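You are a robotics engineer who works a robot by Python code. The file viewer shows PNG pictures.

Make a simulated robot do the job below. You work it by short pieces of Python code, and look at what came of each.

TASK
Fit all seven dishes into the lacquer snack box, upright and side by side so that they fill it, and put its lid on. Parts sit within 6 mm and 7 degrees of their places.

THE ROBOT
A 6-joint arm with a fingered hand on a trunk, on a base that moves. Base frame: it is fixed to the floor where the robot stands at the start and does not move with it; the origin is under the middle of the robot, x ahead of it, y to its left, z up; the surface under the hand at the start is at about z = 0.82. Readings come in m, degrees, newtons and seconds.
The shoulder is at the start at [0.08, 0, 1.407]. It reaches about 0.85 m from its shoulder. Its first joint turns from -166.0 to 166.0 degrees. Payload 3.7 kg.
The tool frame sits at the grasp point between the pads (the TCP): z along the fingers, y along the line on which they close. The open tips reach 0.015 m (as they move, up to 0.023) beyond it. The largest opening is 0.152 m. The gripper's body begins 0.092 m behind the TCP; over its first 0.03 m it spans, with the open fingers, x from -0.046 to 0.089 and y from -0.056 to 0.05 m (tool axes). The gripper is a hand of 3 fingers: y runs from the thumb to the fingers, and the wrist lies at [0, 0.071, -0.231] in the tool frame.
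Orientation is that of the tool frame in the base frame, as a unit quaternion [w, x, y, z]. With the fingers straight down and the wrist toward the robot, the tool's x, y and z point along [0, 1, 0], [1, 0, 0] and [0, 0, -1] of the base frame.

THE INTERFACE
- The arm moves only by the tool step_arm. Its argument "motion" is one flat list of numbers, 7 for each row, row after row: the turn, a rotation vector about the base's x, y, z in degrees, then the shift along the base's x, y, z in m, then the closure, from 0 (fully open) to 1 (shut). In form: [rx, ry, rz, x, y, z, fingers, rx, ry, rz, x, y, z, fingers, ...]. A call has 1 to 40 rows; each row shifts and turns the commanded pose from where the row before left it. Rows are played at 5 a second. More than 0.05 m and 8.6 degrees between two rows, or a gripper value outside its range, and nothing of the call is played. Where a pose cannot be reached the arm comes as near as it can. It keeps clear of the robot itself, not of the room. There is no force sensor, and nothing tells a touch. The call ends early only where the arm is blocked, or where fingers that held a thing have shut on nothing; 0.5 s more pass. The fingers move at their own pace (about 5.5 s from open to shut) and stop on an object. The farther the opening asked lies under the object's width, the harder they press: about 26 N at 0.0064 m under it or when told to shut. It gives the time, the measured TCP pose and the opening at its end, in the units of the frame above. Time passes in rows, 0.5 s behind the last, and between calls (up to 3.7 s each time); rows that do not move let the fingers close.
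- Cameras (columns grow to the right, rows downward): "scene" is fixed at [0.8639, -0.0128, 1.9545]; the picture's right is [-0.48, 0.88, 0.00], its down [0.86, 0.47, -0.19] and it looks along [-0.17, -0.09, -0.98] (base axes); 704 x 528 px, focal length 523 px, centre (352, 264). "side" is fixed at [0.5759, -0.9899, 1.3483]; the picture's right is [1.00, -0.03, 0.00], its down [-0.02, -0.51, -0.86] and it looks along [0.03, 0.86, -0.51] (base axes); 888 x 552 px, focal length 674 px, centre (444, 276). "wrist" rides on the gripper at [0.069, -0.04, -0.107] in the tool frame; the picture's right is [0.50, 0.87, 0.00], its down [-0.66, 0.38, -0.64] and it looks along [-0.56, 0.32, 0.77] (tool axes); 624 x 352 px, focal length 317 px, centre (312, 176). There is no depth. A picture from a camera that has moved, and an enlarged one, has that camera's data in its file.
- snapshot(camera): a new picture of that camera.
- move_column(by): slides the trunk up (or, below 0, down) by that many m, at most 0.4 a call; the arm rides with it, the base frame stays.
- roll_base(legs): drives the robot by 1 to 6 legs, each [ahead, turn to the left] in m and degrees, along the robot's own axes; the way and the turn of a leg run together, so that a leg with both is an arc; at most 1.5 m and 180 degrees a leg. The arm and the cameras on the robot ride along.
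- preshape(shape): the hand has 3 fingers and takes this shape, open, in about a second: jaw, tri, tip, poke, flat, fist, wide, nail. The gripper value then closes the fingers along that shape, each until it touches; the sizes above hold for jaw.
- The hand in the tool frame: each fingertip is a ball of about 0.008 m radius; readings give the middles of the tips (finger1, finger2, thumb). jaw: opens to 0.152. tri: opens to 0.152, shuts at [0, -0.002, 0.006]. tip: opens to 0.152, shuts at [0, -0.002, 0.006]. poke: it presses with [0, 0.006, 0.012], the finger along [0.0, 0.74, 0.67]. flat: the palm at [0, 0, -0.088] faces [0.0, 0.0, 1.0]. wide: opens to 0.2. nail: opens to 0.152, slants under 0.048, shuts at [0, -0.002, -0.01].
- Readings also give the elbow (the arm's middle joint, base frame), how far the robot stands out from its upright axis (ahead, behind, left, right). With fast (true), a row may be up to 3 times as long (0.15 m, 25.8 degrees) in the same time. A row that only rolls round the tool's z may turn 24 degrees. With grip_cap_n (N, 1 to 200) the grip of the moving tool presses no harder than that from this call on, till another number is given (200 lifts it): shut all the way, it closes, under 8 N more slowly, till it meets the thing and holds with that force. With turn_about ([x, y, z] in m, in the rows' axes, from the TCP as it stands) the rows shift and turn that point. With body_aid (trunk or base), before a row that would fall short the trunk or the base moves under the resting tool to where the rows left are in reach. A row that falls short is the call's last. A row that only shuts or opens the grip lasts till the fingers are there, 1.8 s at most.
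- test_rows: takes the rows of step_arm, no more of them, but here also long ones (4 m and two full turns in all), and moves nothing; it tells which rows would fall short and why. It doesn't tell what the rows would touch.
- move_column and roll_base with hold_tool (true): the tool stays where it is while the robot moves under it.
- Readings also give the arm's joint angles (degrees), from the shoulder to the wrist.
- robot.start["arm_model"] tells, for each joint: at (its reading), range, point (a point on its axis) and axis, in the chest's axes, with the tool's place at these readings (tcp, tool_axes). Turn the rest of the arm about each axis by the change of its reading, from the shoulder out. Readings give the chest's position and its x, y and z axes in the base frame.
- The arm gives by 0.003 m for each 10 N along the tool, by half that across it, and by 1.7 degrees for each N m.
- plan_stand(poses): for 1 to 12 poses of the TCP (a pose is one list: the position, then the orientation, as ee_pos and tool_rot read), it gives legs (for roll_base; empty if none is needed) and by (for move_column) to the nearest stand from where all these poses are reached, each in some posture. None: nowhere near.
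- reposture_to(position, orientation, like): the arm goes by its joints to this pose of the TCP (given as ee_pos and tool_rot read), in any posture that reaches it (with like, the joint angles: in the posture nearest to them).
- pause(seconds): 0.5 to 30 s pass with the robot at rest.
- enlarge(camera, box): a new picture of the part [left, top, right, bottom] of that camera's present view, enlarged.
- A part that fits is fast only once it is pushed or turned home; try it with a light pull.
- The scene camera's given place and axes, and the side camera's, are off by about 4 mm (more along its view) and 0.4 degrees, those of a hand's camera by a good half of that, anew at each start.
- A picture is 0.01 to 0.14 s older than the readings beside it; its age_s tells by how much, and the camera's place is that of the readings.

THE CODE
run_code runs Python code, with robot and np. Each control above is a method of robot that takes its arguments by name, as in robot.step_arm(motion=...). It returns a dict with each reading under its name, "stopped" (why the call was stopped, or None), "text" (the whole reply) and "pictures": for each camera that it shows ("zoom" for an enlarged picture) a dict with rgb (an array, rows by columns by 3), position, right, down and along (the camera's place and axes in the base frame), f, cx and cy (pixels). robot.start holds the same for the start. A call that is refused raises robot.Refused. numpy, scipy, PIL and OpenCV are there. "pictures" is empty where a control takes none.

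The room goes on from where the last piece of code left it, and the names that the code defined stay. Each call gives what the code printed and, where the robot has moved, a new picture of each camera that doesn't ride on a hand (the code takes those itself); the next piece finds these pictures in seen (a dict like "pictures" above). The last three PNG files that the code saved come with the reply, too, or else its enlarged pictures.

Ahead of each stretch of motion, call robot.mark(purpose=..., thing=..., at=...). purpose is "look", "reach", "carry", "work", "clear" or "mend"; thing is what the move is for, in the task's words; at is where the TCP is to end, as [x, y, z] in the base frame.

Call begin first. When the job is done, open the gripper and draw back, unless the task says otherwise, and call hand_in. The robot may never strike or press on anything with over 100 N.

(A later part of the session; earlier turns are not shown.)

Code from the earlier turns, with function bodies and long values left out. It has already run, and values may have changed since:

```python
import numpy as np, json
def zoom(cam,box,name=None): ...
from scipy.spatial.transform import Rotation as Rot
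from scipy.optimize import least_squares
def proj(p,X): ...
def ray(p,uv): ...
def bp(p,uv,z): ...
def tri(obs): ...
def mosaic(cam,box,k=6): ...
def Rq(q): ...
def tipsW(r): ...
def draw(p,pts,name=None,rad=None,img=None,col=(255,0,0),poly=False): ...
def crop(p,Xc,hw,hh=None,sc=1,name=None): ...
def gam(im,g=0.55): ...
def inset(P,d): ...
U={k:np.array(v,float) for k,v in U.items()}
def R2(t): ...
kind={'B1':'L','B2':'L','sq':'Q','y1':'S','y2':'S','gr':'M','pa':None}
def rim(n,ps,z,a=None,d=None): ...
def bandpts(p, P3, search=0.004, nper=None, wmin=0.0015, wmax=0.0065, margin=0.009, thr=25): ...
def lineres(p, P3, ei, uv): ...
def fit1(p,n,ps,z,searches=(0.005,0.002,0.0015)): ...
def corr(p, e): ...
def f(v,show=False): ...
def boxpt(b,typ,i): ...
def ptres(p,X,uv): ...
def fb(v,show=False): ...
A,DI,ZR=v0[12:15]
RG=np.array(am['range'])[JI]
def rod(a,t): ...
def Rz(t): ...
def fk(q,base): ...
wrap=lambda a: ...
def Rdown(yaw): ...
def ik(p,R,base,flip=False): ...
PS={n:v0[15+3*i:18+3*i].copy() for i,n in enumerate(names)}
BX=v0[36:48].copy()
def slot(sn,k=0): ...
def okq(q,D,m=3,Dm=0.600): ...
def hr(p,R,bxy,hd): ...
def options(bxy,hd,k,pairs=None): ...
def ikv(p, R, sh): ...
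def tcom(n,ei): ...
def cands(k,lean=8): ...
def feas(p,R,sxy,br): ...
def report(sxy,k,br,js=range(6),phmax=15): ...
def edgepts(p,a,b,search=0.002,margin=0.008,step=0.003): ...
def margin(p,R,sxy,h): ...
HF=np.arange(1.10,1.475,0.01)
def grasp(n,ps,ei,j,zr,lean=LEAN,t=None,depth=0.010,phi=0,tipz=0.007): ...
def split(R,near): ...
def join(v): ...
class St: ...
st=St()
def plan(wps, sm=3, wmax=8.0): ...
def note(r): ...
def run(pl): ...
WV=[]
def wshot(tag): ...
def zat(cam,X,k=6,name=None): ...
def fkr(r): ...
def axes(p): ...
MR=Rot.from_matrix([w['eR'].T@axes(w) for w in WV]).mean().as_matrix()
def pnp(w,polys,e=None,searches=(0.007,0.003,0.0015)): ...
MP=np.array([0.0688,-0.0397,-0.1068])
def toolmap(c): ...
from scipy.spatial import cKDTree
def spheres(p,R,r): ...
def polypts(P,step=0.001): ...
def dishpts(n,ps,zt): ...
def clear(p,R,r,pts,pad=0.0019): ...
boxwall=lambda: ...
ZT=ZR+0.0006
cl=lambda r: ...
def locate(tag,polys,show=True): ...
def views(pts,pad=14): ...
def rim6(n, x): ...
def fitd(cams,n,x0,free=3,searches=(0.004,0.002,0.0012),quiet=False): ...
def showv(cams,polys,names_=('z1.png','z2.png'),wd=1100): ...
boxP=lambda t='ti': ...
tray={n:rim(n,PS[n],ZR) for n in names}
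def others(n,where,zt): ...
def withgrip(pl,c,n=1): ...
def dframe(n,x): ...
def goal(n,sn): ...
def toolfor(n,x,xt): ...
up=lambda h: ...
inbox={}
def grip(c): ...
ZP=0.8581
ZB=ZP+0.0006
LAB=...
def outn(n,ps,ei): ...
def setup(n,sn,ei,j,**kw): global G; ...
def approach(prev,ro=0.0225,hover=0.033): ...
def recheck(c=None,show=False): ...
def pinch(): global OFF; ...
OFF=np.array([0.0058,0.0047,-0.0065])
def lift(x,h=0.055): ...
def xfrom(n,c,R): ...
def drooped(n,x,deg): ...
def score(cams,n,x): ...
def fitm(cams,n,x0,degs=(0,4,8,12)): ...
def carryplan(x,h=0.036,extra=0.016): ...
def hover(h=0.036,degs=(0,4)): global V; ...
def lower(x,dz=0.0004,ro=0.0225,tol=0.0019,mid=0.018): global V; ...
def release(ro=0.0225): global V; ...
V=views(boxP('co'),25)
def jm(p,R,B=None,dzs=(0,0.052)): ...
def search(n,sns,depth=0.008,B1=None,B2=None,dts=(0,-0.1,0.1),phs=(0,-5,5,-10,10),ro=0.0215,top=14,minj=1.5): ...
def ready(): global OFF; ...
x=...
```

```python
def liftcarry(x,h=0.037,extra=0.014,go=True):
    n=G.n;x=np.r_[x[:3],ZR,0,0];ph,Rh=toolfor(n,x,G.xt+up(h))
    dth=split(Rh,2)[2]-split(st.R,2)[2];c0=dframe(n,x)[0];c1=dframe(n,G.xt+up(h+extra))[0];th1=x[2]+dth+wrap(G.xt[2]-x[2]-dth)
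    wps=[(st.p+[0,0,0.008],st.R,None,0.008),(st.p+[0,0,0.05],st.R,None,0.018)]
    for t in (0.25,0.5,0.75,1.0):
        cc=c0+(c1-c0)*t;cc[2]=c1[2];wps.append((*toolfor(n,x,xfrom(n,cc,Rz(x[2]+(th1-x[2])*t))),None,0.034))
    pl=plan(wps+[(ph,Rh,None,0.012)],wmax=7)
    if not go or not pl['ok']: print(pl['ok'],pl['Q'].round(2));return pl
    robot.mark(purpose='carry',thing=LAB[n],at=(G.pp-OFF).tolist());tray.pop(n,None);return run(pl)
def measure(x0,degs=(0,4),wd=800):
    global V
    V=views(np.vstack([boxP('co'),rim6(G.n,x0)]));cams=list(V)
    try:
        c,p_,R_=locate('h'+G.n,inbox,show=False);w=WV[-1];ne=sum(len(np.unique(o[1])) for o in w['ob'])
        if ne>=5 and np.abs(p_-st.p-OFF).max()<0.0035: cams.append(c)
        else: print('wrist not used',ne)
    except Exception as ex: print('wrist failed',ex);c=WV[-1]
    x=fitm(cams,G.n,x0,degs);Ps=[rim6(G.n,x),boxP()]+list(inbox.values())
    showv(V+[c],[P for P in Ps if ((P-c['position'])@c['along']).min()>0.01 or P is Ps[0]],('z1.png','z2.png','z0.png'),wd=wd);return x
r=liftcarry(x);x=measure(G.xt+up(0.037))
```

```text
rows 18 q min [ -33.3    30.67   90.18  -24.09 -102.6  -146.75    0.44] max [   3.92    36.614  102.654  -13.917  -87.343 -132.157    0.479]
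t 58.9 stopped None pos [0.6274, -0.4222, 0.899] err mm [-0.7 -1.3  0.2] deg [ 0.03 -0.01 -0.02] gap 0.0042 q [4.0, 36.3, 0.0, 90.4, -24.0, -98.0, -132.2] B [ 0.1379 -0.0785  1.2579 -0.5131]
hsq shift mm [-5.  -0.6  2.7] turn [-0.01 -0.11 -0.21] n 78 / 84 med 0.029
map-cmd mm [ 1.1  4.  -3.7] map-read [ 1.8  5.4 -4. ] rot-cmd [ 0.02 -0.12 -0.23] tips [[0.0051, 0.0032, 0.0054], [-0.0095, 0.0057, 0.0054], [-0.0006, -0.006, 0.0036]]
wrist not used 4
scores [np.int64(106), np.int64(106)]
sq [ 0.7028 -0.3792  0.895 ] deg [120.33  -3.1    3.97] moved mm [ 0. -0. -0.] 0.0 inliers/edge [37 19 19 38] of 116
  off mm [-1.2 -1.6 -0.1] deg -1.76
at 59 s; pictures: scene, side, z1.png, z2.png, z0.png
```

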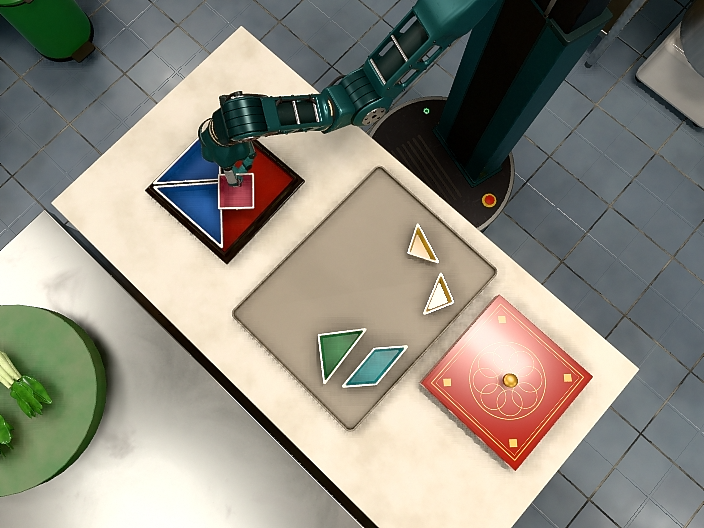

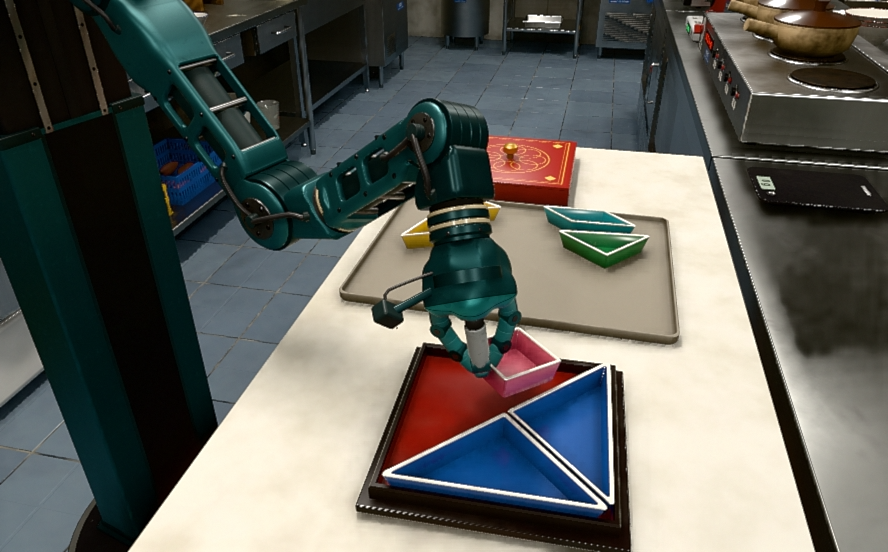

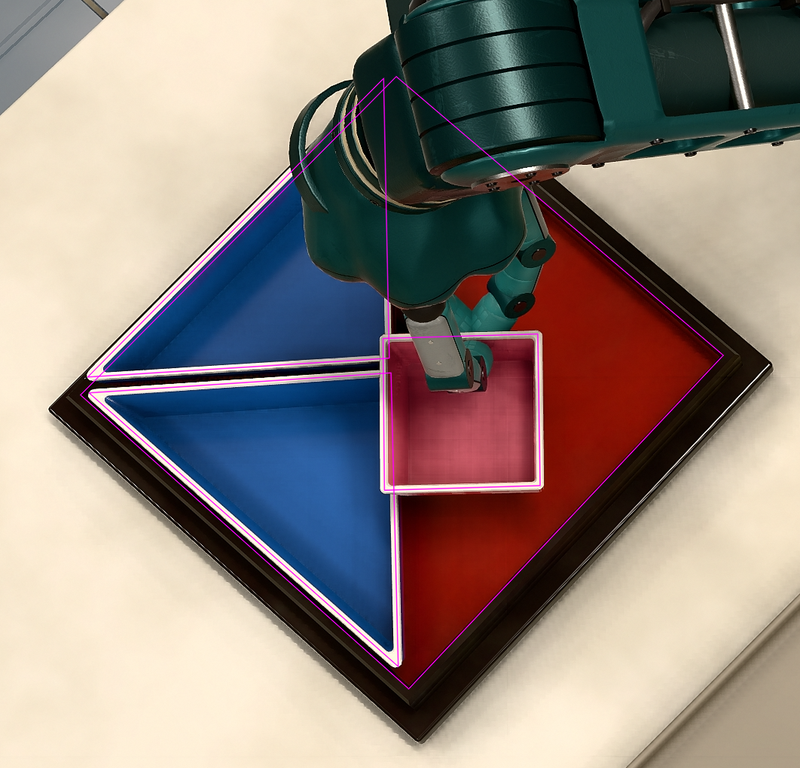

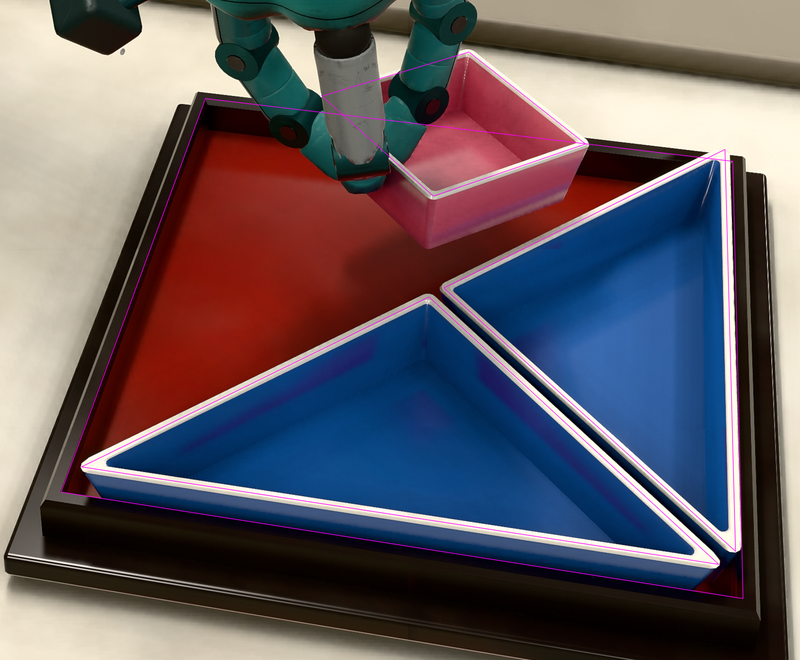

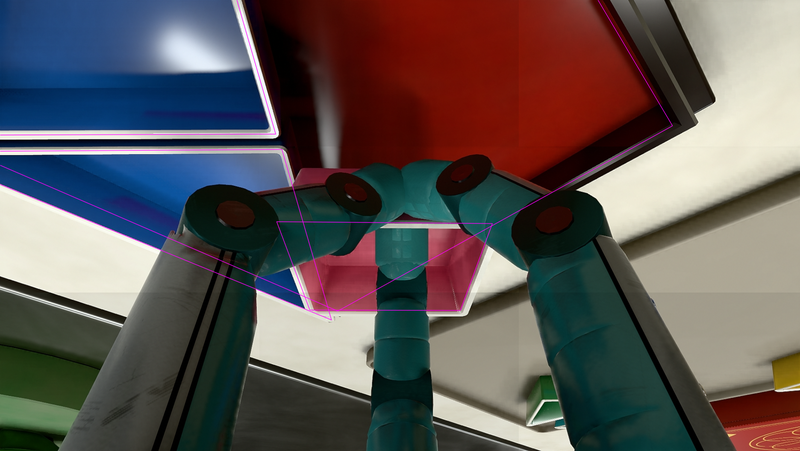

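```python
def placeclear(x,rs=(0.0125,0.019,0.0225),dz=0):
    p,R=toolfor(G.n,x,G.xt+up(dz));print('q',ik(p,R,st.B),'tips z',(spheres(p+OFF,R,0.0225)[:,0,2]).round(4))
    for rr in rs: print(rr,'own',clear(p+OFF,R,rr,dishpts(G.n,G.xt[:3],ZB)),'box',clear(p+OFF,R,rr,others(G.n,inbox,ZB)),'wall',clear(p+OFF,R,rr,boxwall(),0))
placeclear(x)
x=lower(x,dz=0.0008,mid=0.022)
```

```text
q (array([   6.39182496,   32.41728888,   88.04498684,  -17.54561446,  -90.59383837, -130.22587468]), np.float64(0.48543848827186387)) tips z [0.8435 0.8518 0.8432]
0.0125 own [-0.6 -0.5 -1.3] box [47.8 34.1 11.5] wall [38.6 56.6 75.7]
0.019 own [2.7 6.  1.7] box [53.6 34.2  7.1] wall [34.4 52.9 77.5]
0.0225 own [4.6 9.5 3.4] box [56.6 34.3  4.8] wall [31.8 51.  78.6]
rows 8 q min [   4.2    32.47   88.13  -23.33  -97.7  -132.06    0.48] max [   6.392   36.004   90.492  -17.546  -90.729 -130.268    0.485]
t 61.0 stopped None pos [0.6307, -0.4207, 0.8595] err mm [ 0.5 -0.6  0.1] deg [-0.19 -0.16  0.08] gap 0.0042 q [6.3, 32.4, 0.0, 88.3, -17.6, -90.7, -130.2] B [ 0.1378 -0.0786  1.2579 -0.5131]
scores [np.int64(105)]
sq [ 0.7039 -0.3753  0.859 ] deg [122.03  -0.16   0.  ] moved mm [ 0. -0. -0.] -0.01 inliers/edge [37 19 19 35] of 120
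  off mm [0.5 1.3 0.9] deg -0.07
t 62.1 stopped None pos [0.6307, -0.4207, 0.8599] err mm [ 0.5 -0.6  0.5] deg [-0.17 -0.26 -0.04] gap 0.0304 q [6.3, 32.4, 0.0, 88.4, -17.5, -90.7, -130.2] B [ 0.1377 -0.0785  1.2579 -0.5131]
[[0.02, 0.012, 0.0063], [-0.0196, 0.0115, 0.0069], [-0.0004, -0.023, 0.0055]]
scores [np.int64(104)]
sq [ 0.7032 -0.375   0.8582] deg [121.84  -0.34   0.1 ] moved mm [-0. -0.  0.] -0.07 inliers/edge [38 20 19 31] of 122
  off mm [-0.3  1.7  0.1] deg -0.26
at 62 s; pictures: scene, side, z1.png, z2.png
```

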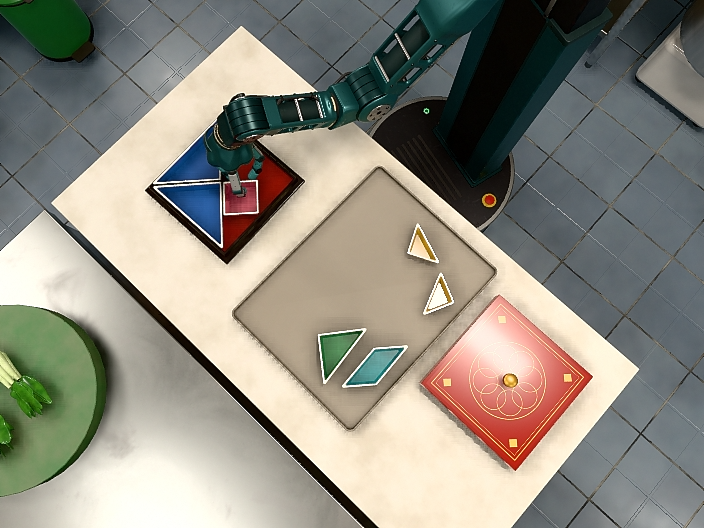

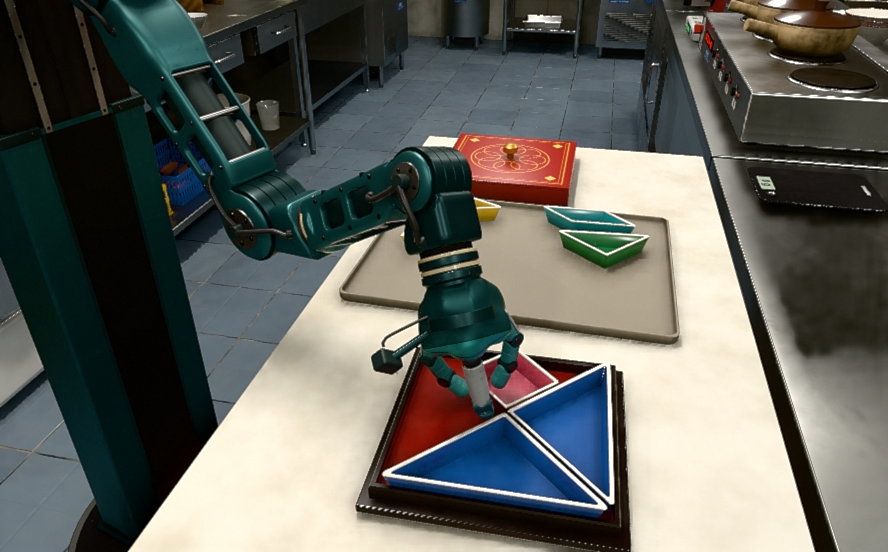

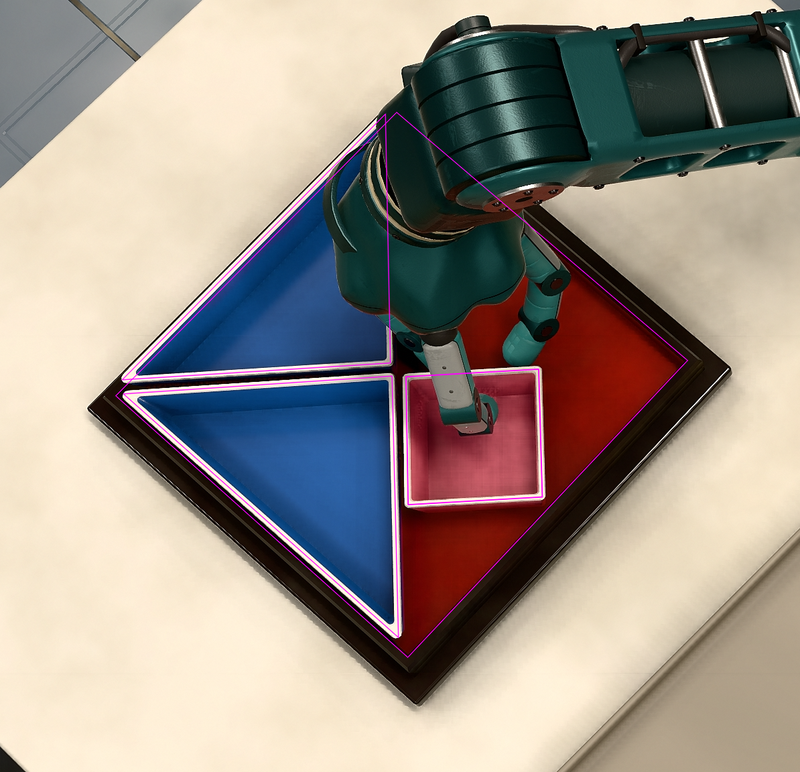

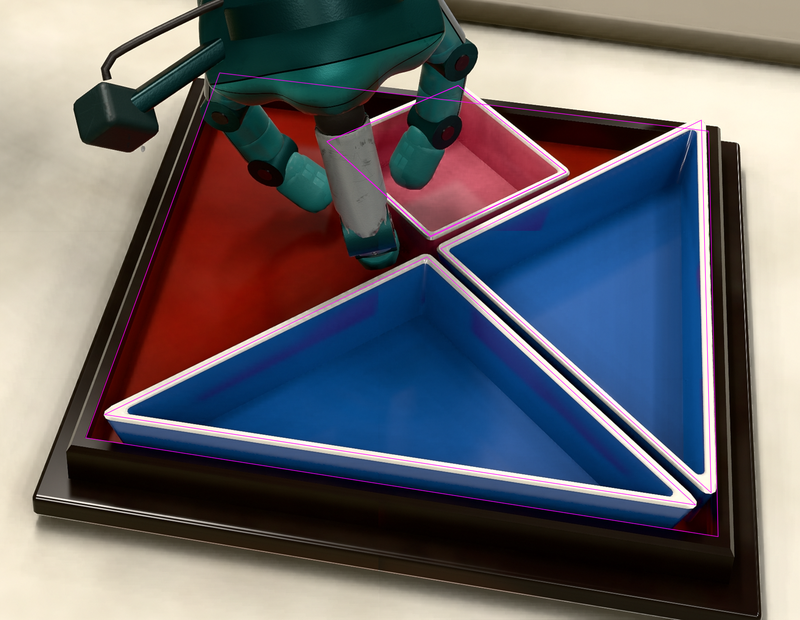

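```python
def gap(P,Q):
    best=-1
    for X,Y in ((P,Q),(Q,P)):
        for i in range(len(X)):
            e=X[(i+1)%len(X)]-X[i];nn=np.array([e[1],-e[0]])/np.linalg.norm(e);best=max(best,((Y-X[i])@nn).min())
    return best
ASG={'B1':'La','B2':'Lb','sq':'Q1','y2':'Sb','y1':'Sa','pa':'P','gr':'M'}
def gaps(ps):
    out={};ns=list(ps)
    for i,a in enumerate(ns):
        out[a,'wall']=BX[5]-np.abs((rim(a,ps[a],0,A,0.0033)[:,:2]-BX[:2])@R2(BX[2])).max()
        for b in ns[i+1:]: out[a,b]=gap(rim(a,ps[a],0,A,0.0009)[:,:2],rim(b,ps[b],0,A,0.0009)[:,:2])
    return out
GO={}
def share():
    rest=[n for n in ASG if n not in inbox]
    mk=lambda v:{**{n:PS[n] for n in inbox},**{n:slot(ASG[n])+np.r_[v[2*i:2*i+2]*1e-3,0] for i,n in enumerate(rest)}}
    rr=least_squares(lambda v:np.r_[[max(0,(2.5 if k[1]=='wall' else 3.6)-g*1e3) for k,g in gaps(mk(v)).items()],v*0.3],np.zeros(2*len(rest)))
    ps=mk(rr.x)
    for n in rest: GO[ASG[n]]=ps[n]
    print({n:((ps[n]-slot(ASG[n]))[:2]@R2(BX[2])*1e3).round(1).tolist() for n in ps});print({'-'.join(k):round(float(g)*1e3,1) for k,g in gaps(ps).items() if g<0.005})
def goal(n,sn): return np.r_[GO.get(sn,slot(sn)),ZP,0,0]
share()
for n,sn,d in (('y2','Sb',0.007),('y1','Sb',0.007),('pa','P',0.007)): print(n,sn);search(n,[sn],depth=d,ro=0.019,top=6,dts=(0,-.06,.06,.12,-.12),minj=0.5)
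print('y1');search('y1',['Sa'],depth=0.003,ro=0.019,top=6,dts=(0,-.06,.06),minj=0.5)
```

```text
{'B1': [-0.9, -2.1], 'B2': [-0.0, 0.4], 'sq': [-0.5, 2.0], 'y2': [-0.7, 0.6], 'y1': [0.3, 2.1], 'pa': [-1.5, -0.1], 'gr': [-1.9, 1.9]}
{'B1-wall': 1.1, 'B1-B2': 3.9, 'B1-sq': 4.9, 'B1-y2': 3.5, 'B1-pa': 3.6, 'B2-wall': 2.7, 'B2-sq': 3.3, 'B2-y2': 2.8, 'B2-y1': 2.5, 'sq-wall': 2.4, 'sq-y2': 2.8, 'sq-y1': 2.3, 'sq-gr': 2.3, 'y2-pa': 2.5, 'y2-gr': 4.8, 'y1-wall': 1.1, 'y1-gr': 4.8, 'pa-wall': 1.8, 'pa-gr': 3.6, 'gr-wall': 1.3}
y2 Sb
2.05 Sb 0 4 10 0.56 [19.4, 1.0] [2.5, 20.4, 11.0, 28.1]
-0.38 Sb 0 4 10 0.62 [20.0, 1.6] [0.2, 25.1, 7.2, 28.1]
-7.08 Sb 1 2 5 0.58 [15.4, 6.4] [0.9, 49.2, -8.0, 44.9]
-7.16 Sb 1 2 0 0.52 [17.3, 3.2] [-1.2, 51.7, -7.5, 46.7]
-7.4 Sb 1 2 5 0.52 [15.8, 7.1] [-1.6, 46.1, -8.0, 43.0]
-7.94 Sb 1 2 10 0.58 [14.3, 8.3] [0.4, 43.8, -8.6, 40.7]
y1 Sb
pa P
-2.34 P 3 5 -10 0.64 [20.0, 3.2] [-2.8, 25.0, 23.1, -1.7]
-2.43 P 3 5 -5 0.7 [21.9, 3.3] [-1.9, 22.7, 24.0, -2.9]
-2.86 P 3 5 0 0.7 [23.6, 3.6] [-3.6, 24.2, 21.2, -2.7]
-2.89 P 3 5 -10 0.7 [19.3, 3.2] [-1.5, 21.1, 26.8, -3.1]
-3.74 P 3 5 -5 0.64 [22.5, 3.2] [-4.5, 26.8, 20.5, -1.4]
-3.89 P 3 5 0 0.76 [23.1, 3.7] [-2.8, 20.2, 24.9, -4.4]
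y1
1.47 Sa 0 0 0 0.5 [4.0, 6.6] [2.6, 38.1, 17.1, 0.3]
1.13 Sa 0 0 0 0.56 [3.8, 9.4] [2.5, 42.7, 13.2, 0.3]
1.12 Sa 0 0 0 0.44 [4.2, 3.8] [2.5, 33.8, 13.4, 0.3]
0.37 Sa 0 0 -5 0.5 [6.1, 16.0] [2.5, 40.3, 16.7, -0.9]
0.07 Sa 0 0 -5 0.56 [6.0, 15.1] [2.5, 44.9, 12.8, -0.9]
0.07 Sa 0 0 -5 0.44 [6.2, 13.5] [2.5, 35.7, 13.8, -0.9]
at 62 s; pictures: none, as the robot has not moved
```

```python
def shxy(hd): return st.B[:2]+0.08*np.array([np.cos(np.radians(hd)),np.sin(np.radians(hd))])
def search2(n,sns,depth,ro=0.018,hds=(-29.4,10),dts=(0,-.06,.06),phs=(0,-5,5,-10,10),top=8,cmin=-1.5,l1=11,l2=13):
    res=[];placed=[m for m in ASG if m in inbox or m in BEFORE]
    TB=cKDTree(np.vstack([dishpts(m,PS[m] if m in inbox else goal(m,ASG[m])[:3],ZB) for m in placed if m!=n]));TW=cKDTree(boxwall());TO=cKDTree(dishpts(n,PS[n],ZT))
    ot=[m for m in tray if m!=n and m not in BEFORE];TT=cKDTree(others(n,ot,ZT)) if ot else None
    def cc(T,S,pad): return (T.query(S[...,:3])[0]-S[...,3]-pad).min()*1e3 if T else 99
    rg=lambda m:f"{HF[m>1.5][0]*100-100:.0f}-{HF[m>1.5][-1]*100-100:.0f}" if m.max()>1.5 else 'x'
    for sn in sns:
        gl=goal(n,sn)[:3]
        for ei in range(len(U[kind[n]])):
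            for j in range(6):
                for ph in phs:
                    best=None
                    for dt in dts:
                        kw=dict(t=tcom(n,ei)+dt,depth=depth,phi=ph,tipz=0.0055)
                        g1=grasp(n,PS[n],ei,j,ZT,lean=l1,**kw);g2=grasp(n,gl,ei,j,ZB,lean=l2,**kw)
                        a=[rg(margin(g1[0]-OFF,g1[1],shxy(h),HF)) for h in hds];b=[rg(margin(g2[0]-OFF,g2[1],shxy(h),HF)) for h in hds]
                        if set(a)=={'x'} or set(b)=={'x'}: continue
                        S1=spheres(*g1,ro);S2=spheres(*g2,ro);cs=[cc(TO,S1,.0019),cc(TT,S1,.0019),cc(TB,S2,.0019),cc(TW,S2,0)]
                        if min(cs)>cmin and (best is None or min(min(cs),2)-abs(dt)*3>best[0]): best=(min(min(cs),2)-abs(dt)*3,sn,ei,j,ph,round(kw['t'],2),a,b,np.round(cs,1).tolist())
                    if best: res.append(best)
    print('==',n)
    for x in res[:30]: print(*x[1:])
BEFORE=[];search2('y1',['Sa'],0.003);search2('y2',['Sb'],0.007)
BEFORE=['y1','y2'];search2('pa',['P','P2'],0.0035,cmin=-2,dts=(0,-.06,.06,-.12,.12))
BEFORE=['y1','y2','pa'];search2('gr',['M'],0.0035,hds=(-29.4,10,35),cmin=-2,phs=(0,-5,5,-10,10,-15,15))
```

```text
== y1
Sa 0 0 0 0.5 ['19-47', '19-47'] ['10-28', '10-27'] [2.0, 38.5, 18.1, -0.4]
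== y2
Sb 0 2 5 0.5 ['40-40', '42-43'] ['38-41', '34-35'] [1.8, 23.6, 13.6, 30.5]
Sb 0 2 10 0.5 ['40-43', '42-46'] ['42-43', '34-38'] [1.8, 19.0, 12.9, 31.3]
Sb 0 4 0 0.5 ['13-47', '15-47'] ['23-47', '17-44'] [1.9, 23.0, 14.3, 29.6]
Sb 0 4 -5 0.5 ['14-47', '16-47'] ['24-47', '18-43'] [1.8, 26.1, 14.2, 30.5]
Sb 0 4 5 0.5 ['11-47', '13-47'] ['22-47', '16-44'] [1.8, 19.6, 13.6, 28.9]
Sb 0 4 -10 0.5 ['16-47', '18-47'] ['24-46', '19-42'] [1.8, 28.6, 13.5, 31.3]
Sb 0 4 10 0.5 ['10-47', '11-47'] ['21-47', '14-44'] [1.8, 15.9, 12.9, 28.3]
== pa
P 0 3 10 0.24 ['x', '10-17'] ['41-47', '37-43'] [1.0, 3.3, 27.5, 0.1]
P 0 4 0 0.36 ['10-20', '10-27'] ['24-47', '18-47'] [1.9, 6.5, 23.3, -1.3]
P 3 4 0 0.52 ['10-25', '11-32'] ['41-46', '37-43'] [1.9, 21.1, 8.0, 1.1]
P 3 4 -5 0.52 ['10-24', '11-31'] ['40-47', '37-45'] [1.9, 18.1, 8.3, -0.0]
P 3 4 5 0.52 ['10-25', '11-32'] ['41-44', '37-41'] [1.7, 23.9, 7.7, 1.7]
P 3 4 -10 0.52 ['10-22', '11-29'] ['39-47', '36-46'] [1.9, 14.7, 8.6, -1.1]
P 3 4 10 0.52 ['10-25', '10-32'] ['41-42', '37-39'] [1.4, 26.5, 7.3, 2.6]
P 3 5 0 0.7 ['10-37', '10-41'] ['18-47', '12-47'] [-0.2, 24.8, 5.2, -0.0]
P 3 5 -5 0.7 ['10-37', '10-40'] ['18-47', '13-47'] [0.4, 23.3, 7.0, -0.1]
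P 3 5 5 0.76 ['10-37', '10-41'] ['17-47', '10-47'] [-0.7, 22.3, 5.6, -1.5]
P 3 5 -10 0.64 ['10-36', '10-40'] ['19-47', '14-47'] [0.8, 25.8, 6.0, 0.9]
P 3 5 10 0.76 ['10-37', '10-41'] ['16-47', '10-46'] [-1.6, 23.6, 3.3, -1.4]
== gr
M 1 5 0 0.64 ['10-38', '10-39', '10-37'] ['42-42', '39-40', '35-36'] [2.5, 99.0, 14.1, 0.4]
M 1 5 -5 0.64 ['10-36', '10-38', '10-35'] ['42-45', '39-44', '35-40'] [2.5, 99.0, 16.3, 0.4]
M 1 5 -10 0.64 ['10-34', '10-36', '10-32'] ['41-47', '38-47', '35-43'] [2.4, 99.0, 18.1, 0.4]
M 1 5 -15 0.64 ['10-32', '10-33', '10-29'] ['40-47', '37-47', '33-46'] [2.4, 99.0, 19.8, 0.4]
M 2 3 15 0.42 ['x', '10-17', 'x'] ['44-47', '42-47', '40-46'] [1.6, 99.0, 16.8, 0.4]
at 62 s; pictures: none, as the robot has not moved
```

```python
setup('y1','Sa',0,0,depth=0.0052,lean=10)
r=approach('sq',ro=0.020,hover=0.03)
if ready(): x=pinch()
```

```text
0.0125 own [ 0.2  0.2 -1.7] tray [72.3 40.8 58.5] box [26.3 26.4 21. ] wall [-2.4 -2.4  5.4]
0.019 own [3.5 3.5 4.8] tray [78.4 38.  59.4] box [24.4 24.7 16.8] wall [-0.4 -0.4 11.4]
0.0225 own [5.2 5.2 8.3] tray [81.8 36.8 60.2] box [23.5 23.9 14.6] wall [ 0.8  0.8 14.6]
[ -65.7   10.4  119.5  -48.2 -103.1 -131.7] 0.371
[ -65.7   15.8  125.   -50.7 -110.2 -140.3] 0.348
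[-15.7  55.4  39.4 -50.  -92.5 -94.1] 0.592
[ -15.7   56.    48.9  -50.8  -99.  -102. ] 0.579
rows 18 q min [ -66.73   13.08   88.38  -50.2  -109.93 -142.15    0.32] max [   6.763   33.361  132.453  -17.366  -91.088 -130.43     0.484]
t 66.2 stopped None pos [0.5492, 0.0131, 0.8829] err mm [-0.3  1.4 -1.6] deg [-0.22 -0.23  0.03] gap 0.0247 q [-67.2, 12.9, 0.0, 123.4, -50.6, -107.8, -136.0] B [ 0.1377 -0.0783  1.2579 -0.5131]
y1 [0.5617 0.012  0.8481] deg [-125.22    0.      0.  ] moved mm [ 0.  -0.1  0. ] 0.03 inliers/edge [43 34 32] of 111
y2 [0.6577 0.0653 0.8481] deg [4.7 0.  0. ] moved mm [ 0. -0.  0.] 0.0 inliers/edge [54 32 34] of 122
gr [ 0.8617 -0.029   0.8481] deg [170.7   0.    0. ] moved mm [-0. -0.  0.] 0.01 inliers/edge [84 56 56] of 196
pa [ 0.8711 -0.0002  0.8481] deg [-12.29   0.     0.  ] moved mm [-0.  0.  0.] 0.03 inliers/edge [58 35 52 35] of 181
B1 [ 0.632  -0.5607  0.8581] deg [-12.86   0.     0.  ] moved mm [0. 0. 0.] -0.0 inliers/edge [128  86  86] of 300
B2 [ 0.7654 -0.4757  0.8581] deg [77.37  0.    0.  ] moved mm [-0. -0.  0.] 0.0 inliers/edge [128  86  86] of 300
sq [ 0.7031 -0.3751  0.8581] deg [121.8   0.    0. ] moved mm [-0.1 -0.1  0. ] -0.03 inliers/edge [38 38 38 38] of 152
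prey1 shift mm [-0.5  1.3  1. ] turn [ 0.04  0.04 -0.07] n 69 / 78 med 0.016
map-cmd mm [ 5.2  6.3 -5.6] map-read [ 5.6  4.9 -3.9] rot-cmd [-0.18 -0.2  -0.04] tips [[0.0169, 0.0098, 0.0063], [-0.017, 0.0101, 0.006], [0.0002, -0.0201, 0.0058]]
score 107 43 offset change [-0.5  1.4  1. ]
rows 6 q min [ -66.6    10.34  119.51  -49.99 -107.54 -135.94    0.36] max [ -65.516   12.897  123.049  -48.133 -102.942 -131.707    0.371]
t 69.3 stopped None pos [0.5552, 0.0059, 0.8523] err mm [ 0.3 -1.5 -2.2] deg [ 0.2  -0.27  0.01] gap 0.0079 q [-65.6, 10.0, 0.0, 119.5, -48.2, -102.5, -131.3] B [ 0.1377 -0.0784  1.2579 -0.5131]
y1 [0.5612 0.0118 0.8495] deg [-126.46    1.45    0.79] moved mm [-0.5 -0.2  1.4] -1.23 inliers/edge [28 33 34] of 96
gy1 shift mm [ 0.2 -0.7 -2.9] turn [ 0.19 -0.34 -0.14] n 65 / 72 med 0.036
map-cmd mm [ 6.6  5.2 -8.7] map-read [ 6.2  6.8 -6.5] rot-cmd [ 0.38 -0.61 -0.13] tips [[0.0065, 0.0042, 0.0033], [-0.0051, 0.0034, 0.0036], [0.0001, -0.0123, 0.0066]]
at 69 s; pictures: scene, side, z0.png, z1.png
```

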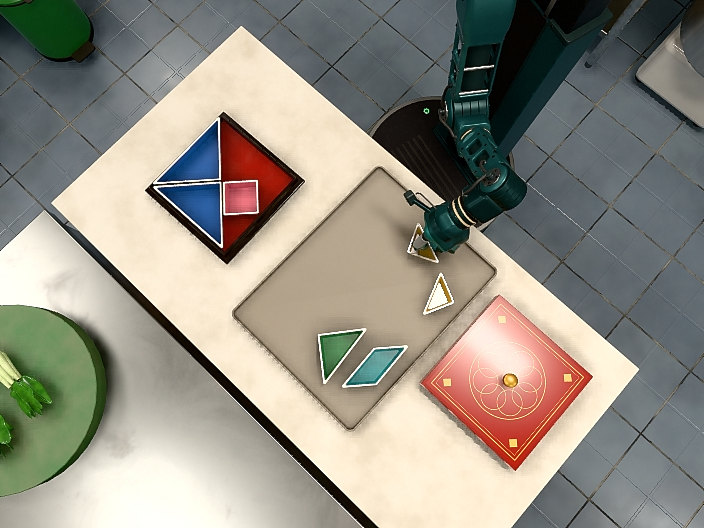

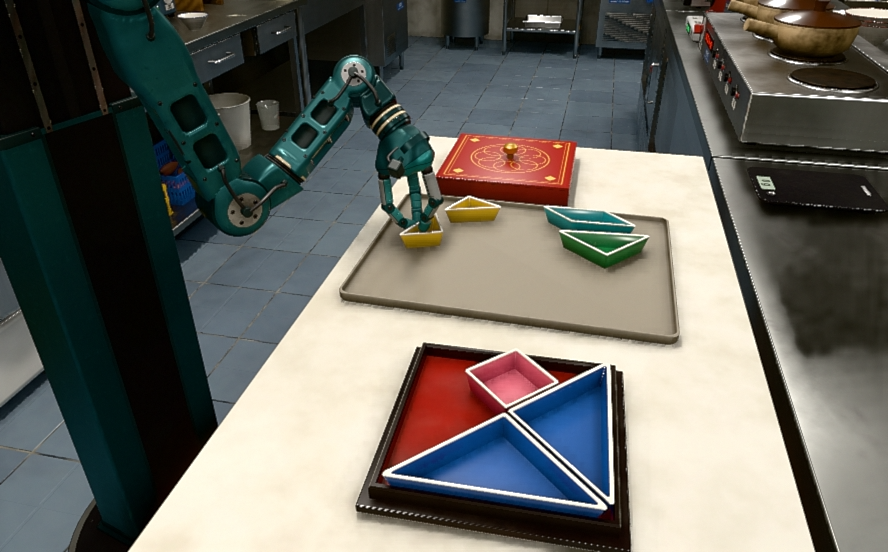

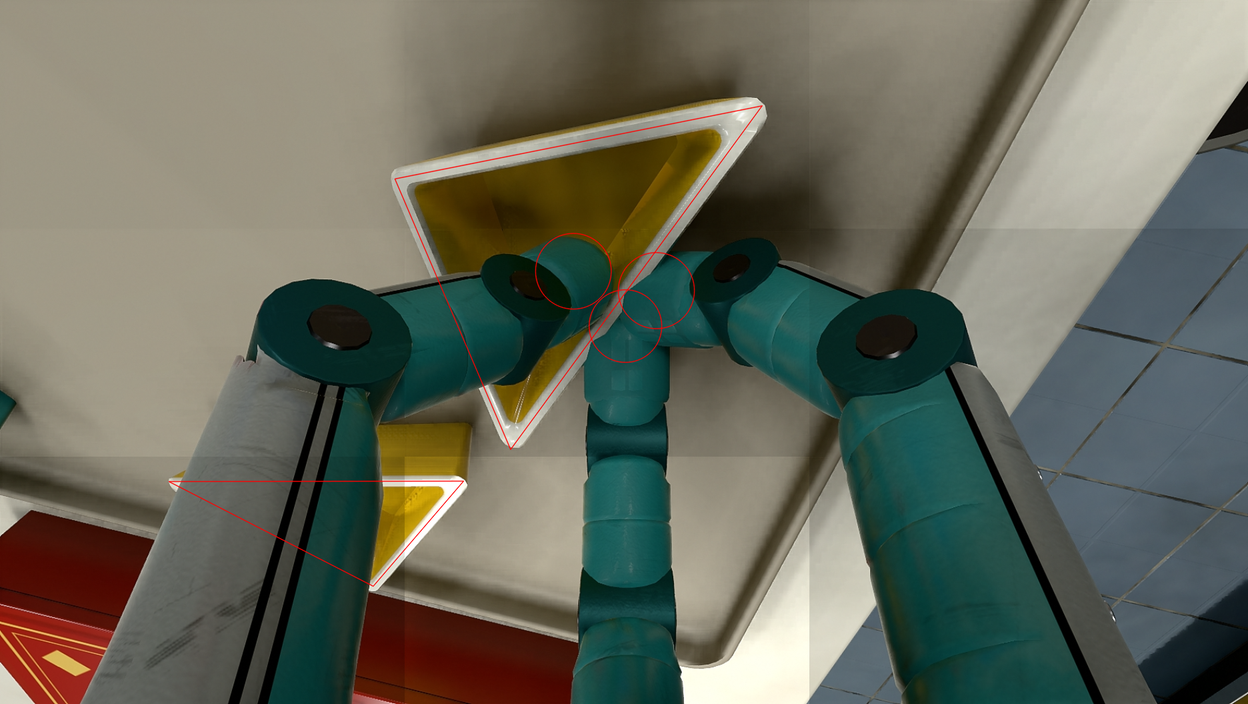

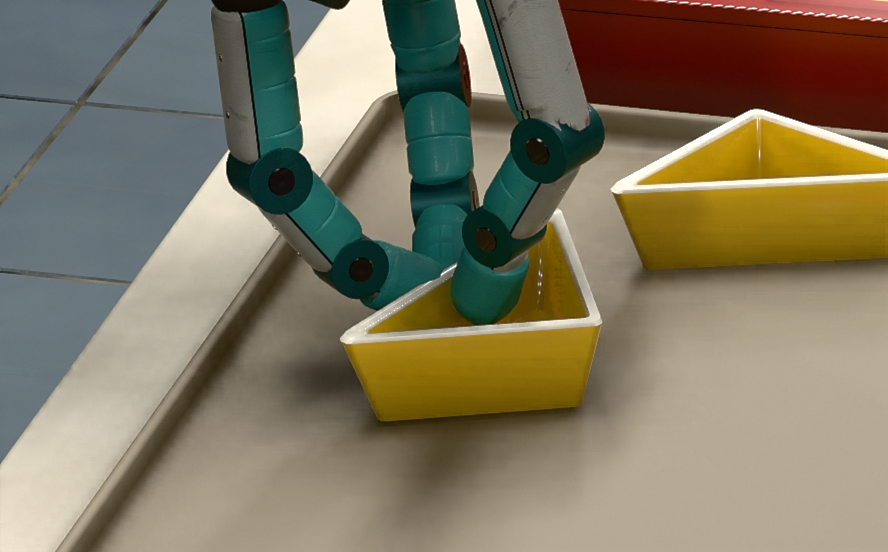

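```python
r=liftcarry(x);x=measure(G.xt+up(0.039))
placeclear(x,rs=(0.008,0.0125,0.020),dz=0.003)
```

```text
rows 19 q min [ -65.53   10.49   47.74  -51.38 -110.54 -140.38    0.35] max [ -15.648   55.243  124.121  -48.196  -96.716 -101.247    0.581]
t 73.6 stopped None pos [0.7329, -0.3602, 0.9016] err mm [ 0.6 -1.4  0.1] deg [-0.03  0.04  0.29] gap 0.0085 q [-15.7, 55.3, 0.0, 47.3, -50.5, -96.4, -101.3] B [ 0.1378 -0.0785  1.2579 -0.5131]
hy1 shift mm [-1.3 -2.3 -0.3] turn [ 0.01  0.05 -0.15] n 53 / 59 med 0.041
map-cmd mm [ 4.1  3.1 -6.4] map-read [ 3.5  4.5 -6.5] rot-cmd [-0.02  0.1   0.14] tips [[0.0057, 0.0034, 0.0025], [-0.0054, 0.0032, 0.0052], [-0.0004, -0.0119, 0.0045]]
wrist not used 4
scores [np.int64(53), np.int64(54)]
y1 [ 0.7365 -0.354   0.8966] deg [167.26   1.08  -0.49] moved mm [-0.1 -0.   0. ] 0.09 inliers/edge [17 18 19] of 59
  off mm [-0.5  0.4 -0.5] deg 0.16
q (array([-16.06320924,  55.51735126,  38.72598036, -51.16409579, -91.67481881, -94.43022744]), np.float64(0.5926860357549569)) tips z [0.8515 0.8514 0.858 ]
0.008 own [-3.  -2.8 -5.2] box [27.8 27.  23.1] wall [-2.  -2.1  2.9]
0.0125 own [-0.8 -0.4 -0.8] box [26.5 25.8 20.1] wall [-1.9 -1.9  6.7]
0.02 own [2.8 3.4 6.7] box [24.3 23.9 15.4] wall [-0.3  0.1 13.7]
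at 74 s; pictures: scene, side, z1.png, z2.png, z0.png
```

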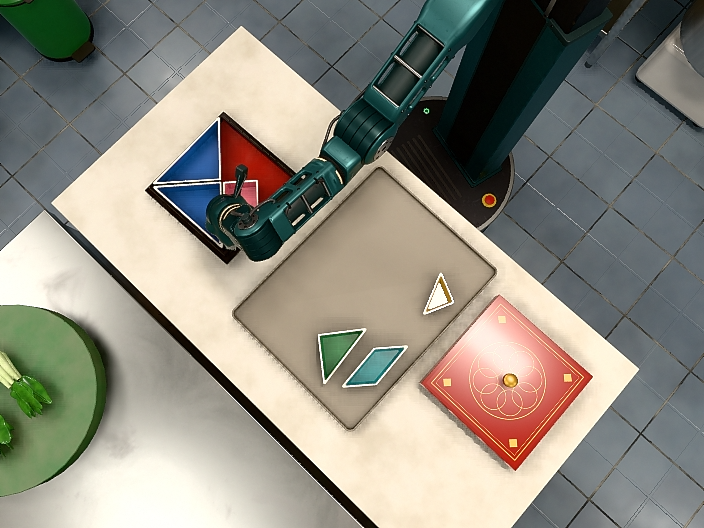

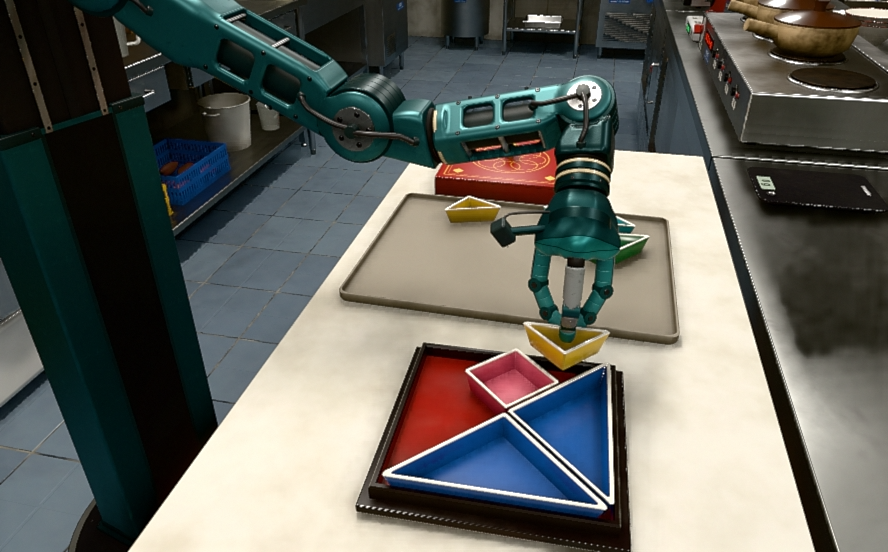

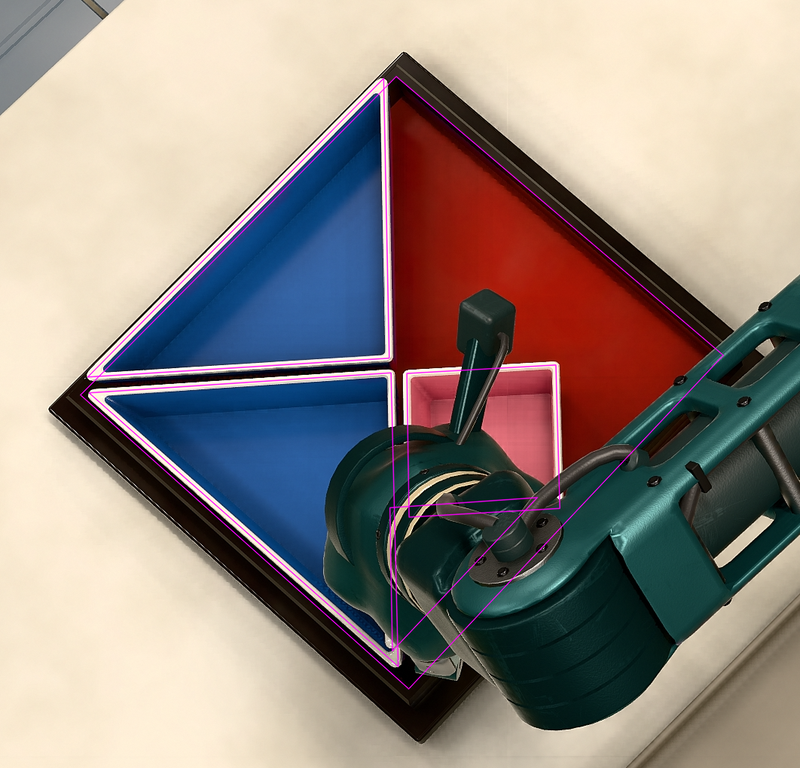

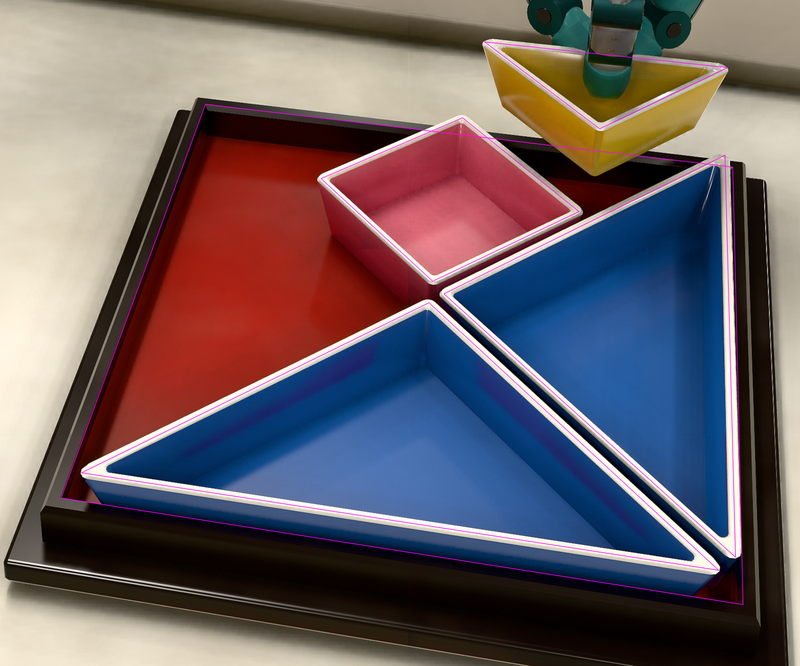

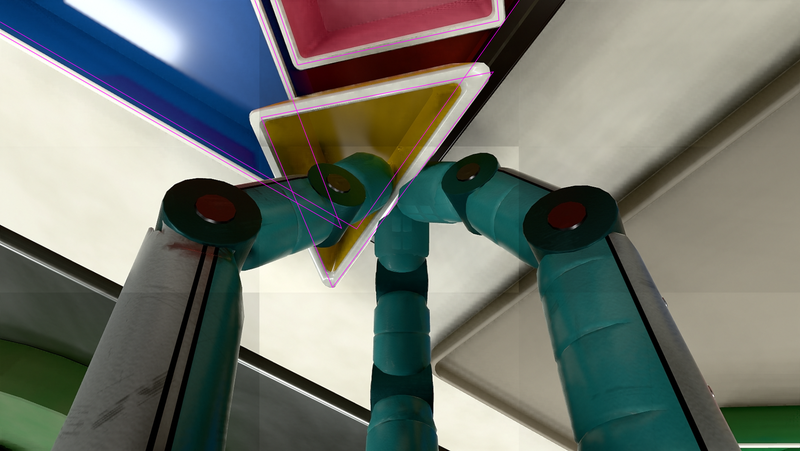

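```python
RO=np.array([0.0047,0.0052,-0.0060])
def joint(n,x0,V,w,ref,searches=(0.004,0.002,0.0012)):
    w=dict(w);w['position']=w['ep']+RO+w['eR']@MP;Rw=Rot.from_rotvec(np.radians([0,-0.08,-0.14])).as_matrix()@w['eR'];w['position']=w['ep']+RO+Rw@MP;w['right'],w['down'],w['along']=(Rw@MR).T
    v=np.r_[x0,np.zeros(6)]
    for se in searches:
        ob=[]
        def add(ci,key,P):
            c=corr(w,v[6:]) if ci<0 else V[ci];o=bandpts(c,P,se,thr=35,margin=0.008)
            if len(o)>2: ob.append((ci,key,np.array([a[0] for a in o]),np.array([a[1] for a in o])))
        for ci in list(range(len(V)))+[-1]: add(ci,None,rim6(n,v[:6]))
        for m,P in ref.items():
            if m!=n: add(-1,m,P)
        def g(u):
            c=corr(w,u[6:]);P=rim6(n,u[:6])
            return np.concatenate([lineres(c if ci<0 else V[ci],P if k is None else ref[k],ei,uv)*1e3 for ci,k,ei,uv in ob])
        fs=se*200
        def h(u):
            x=g(u);return np.r_[np.sign(x)*fs*np.sqrt(np.log1p((x/fs)**2))/0.3,u[6:]/np.array([.001]*3+[.003]*3),(u[:6]-x0)/np.array([.02,.02,.3,.02,.3,.3])]
        v=least_squares(h,v,x_scale=np.array([1,1,20,1,20,20,1,1,1,3,3,3])*1e-3).x
    res=g(v);c=corr(w,v[6:]);return v[:6],c,int((abs(res)<0.35).sum()),len(res)
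def measure(x0,degs=(0,5),wd=800,show=True):
    global V,TM
    V=views(np.vstack([boxP('co'),rim6(G.n,x0)]));w=wshot('m'+G.n);w['wh']=w['rgb'].astype(np.float32).min(2)
    x,c,ni,nt=max([joint(G.n,drooped(G.n,x0,d),V,w,{**inbox,**tray}) for d in degs],key=lambda o:o[2]);TM=toolmap(c)
    print(G.n,'off mm',((dframe(G.n,x)[0]-dframe(G.n,x0)[0])*1e3).round(1),'yaw, tilt',np.degrees((x-x0)[[2,4,5]]).round(2),'inliers',ni,nt,'map-cmd',((TM[0]-st.p)*1e3).round(1),'tips z',(TM[0]+w['tips']@TM[1].T)[:,2].round(4))
    Ps=[rim6(G.n,x),boxP()]+list(inbox.values())
    if show: showv(V[1:]+[c],[P for P in Ps if ((P-c['position'])@c['along']).min()>0.01 or P is Ps[0]],('z1.png','z0.png'),wd=wd)
    return x
x=measure(G.xt+up(0.039))
```

```text
y1 off mm [-1.  -1.   0.6] yaw, tilt [0.63 1.01 0.01] inliers 159 175 map-cmd [ 4.1  3.2 -6.6] tips z [0.8919 0.8892 0.8926]
at 74 s; pictures: z1.png, z0.png
```

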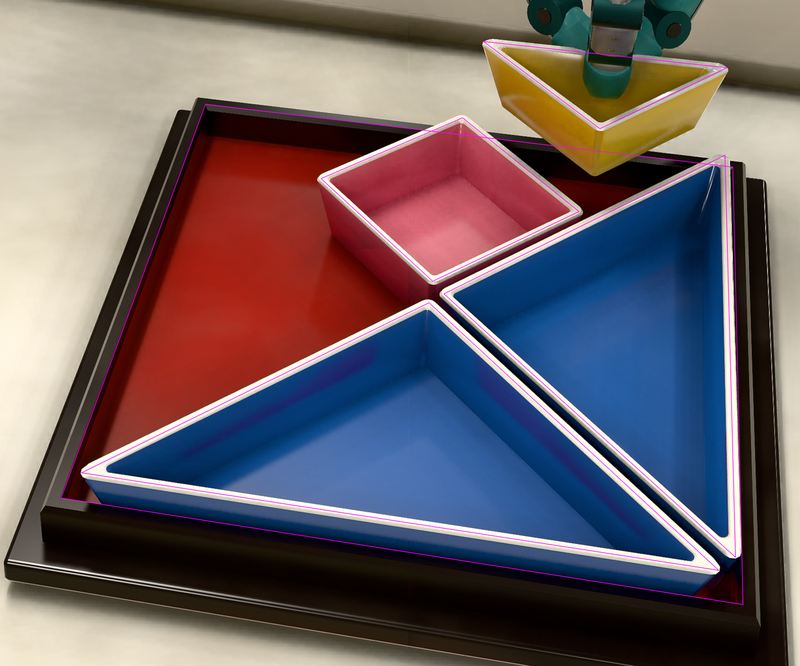

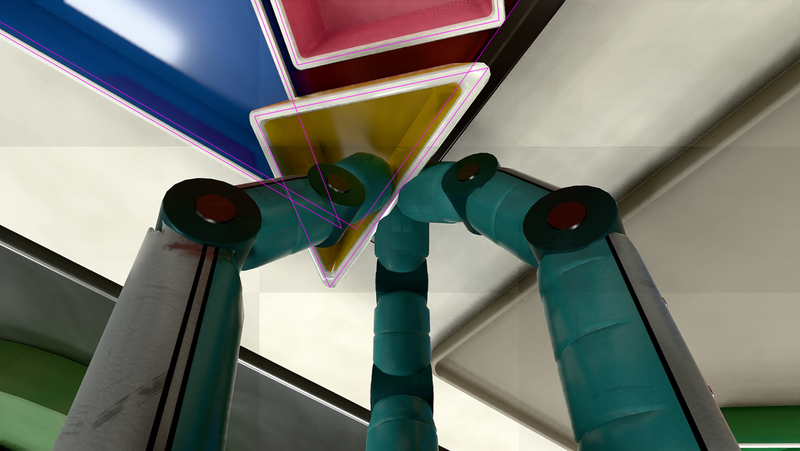

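```python
def descend(x,dz,mid=0.02,trust=0.5):
    # part of the arm's present offset is play that does not repeat
    e=(TM[0]-st.p)-np.array([0.0050,0.0047,-0.0072]);sh=e*(1-trust)
    (p1,R1),(p2,R2_)=toolfor(G.n,x,G.xt+up(mid)),toolfor(G.n,x,G.xt+up(dz))
    run(plan([(p1+sh,R1,None,0.009),(p2+sh,R2_,None,0.006)],sm=2));return measure(G.xt+up(dz),(0,))
x=descend(x,0.003)
```

```text
rows 7 q min [ -16.06   55.06   39.23  -51.1   -96.47 -100.79    0.58] max [-15.704  55.243  47.331 -50.508 -91.884 -93.939   0.592]
t 75.5 stopped None pos [0.7349, -0.3589, 0.865] err mm [ 1.9 -0.2  0.2] deg [-0.06  0.1   0.23] gap 0.0085 q [-16.2, 55.4, 0.0, 38.9, -51.1, -91.6, -94.0] B [ 0.1377 -0.0784  1.258  -0.5131]
y1 off mm [0.3 0.3 1.1] yaw, tilt [ 0.39 -0.34  0.45] inliers 122 147 map-cmd [ 4.9  4.3 -6.5] tips z [0.8552 0.8534 0.8562]
at 76 s; pictures: scene, side, z1.png, z0.png
```

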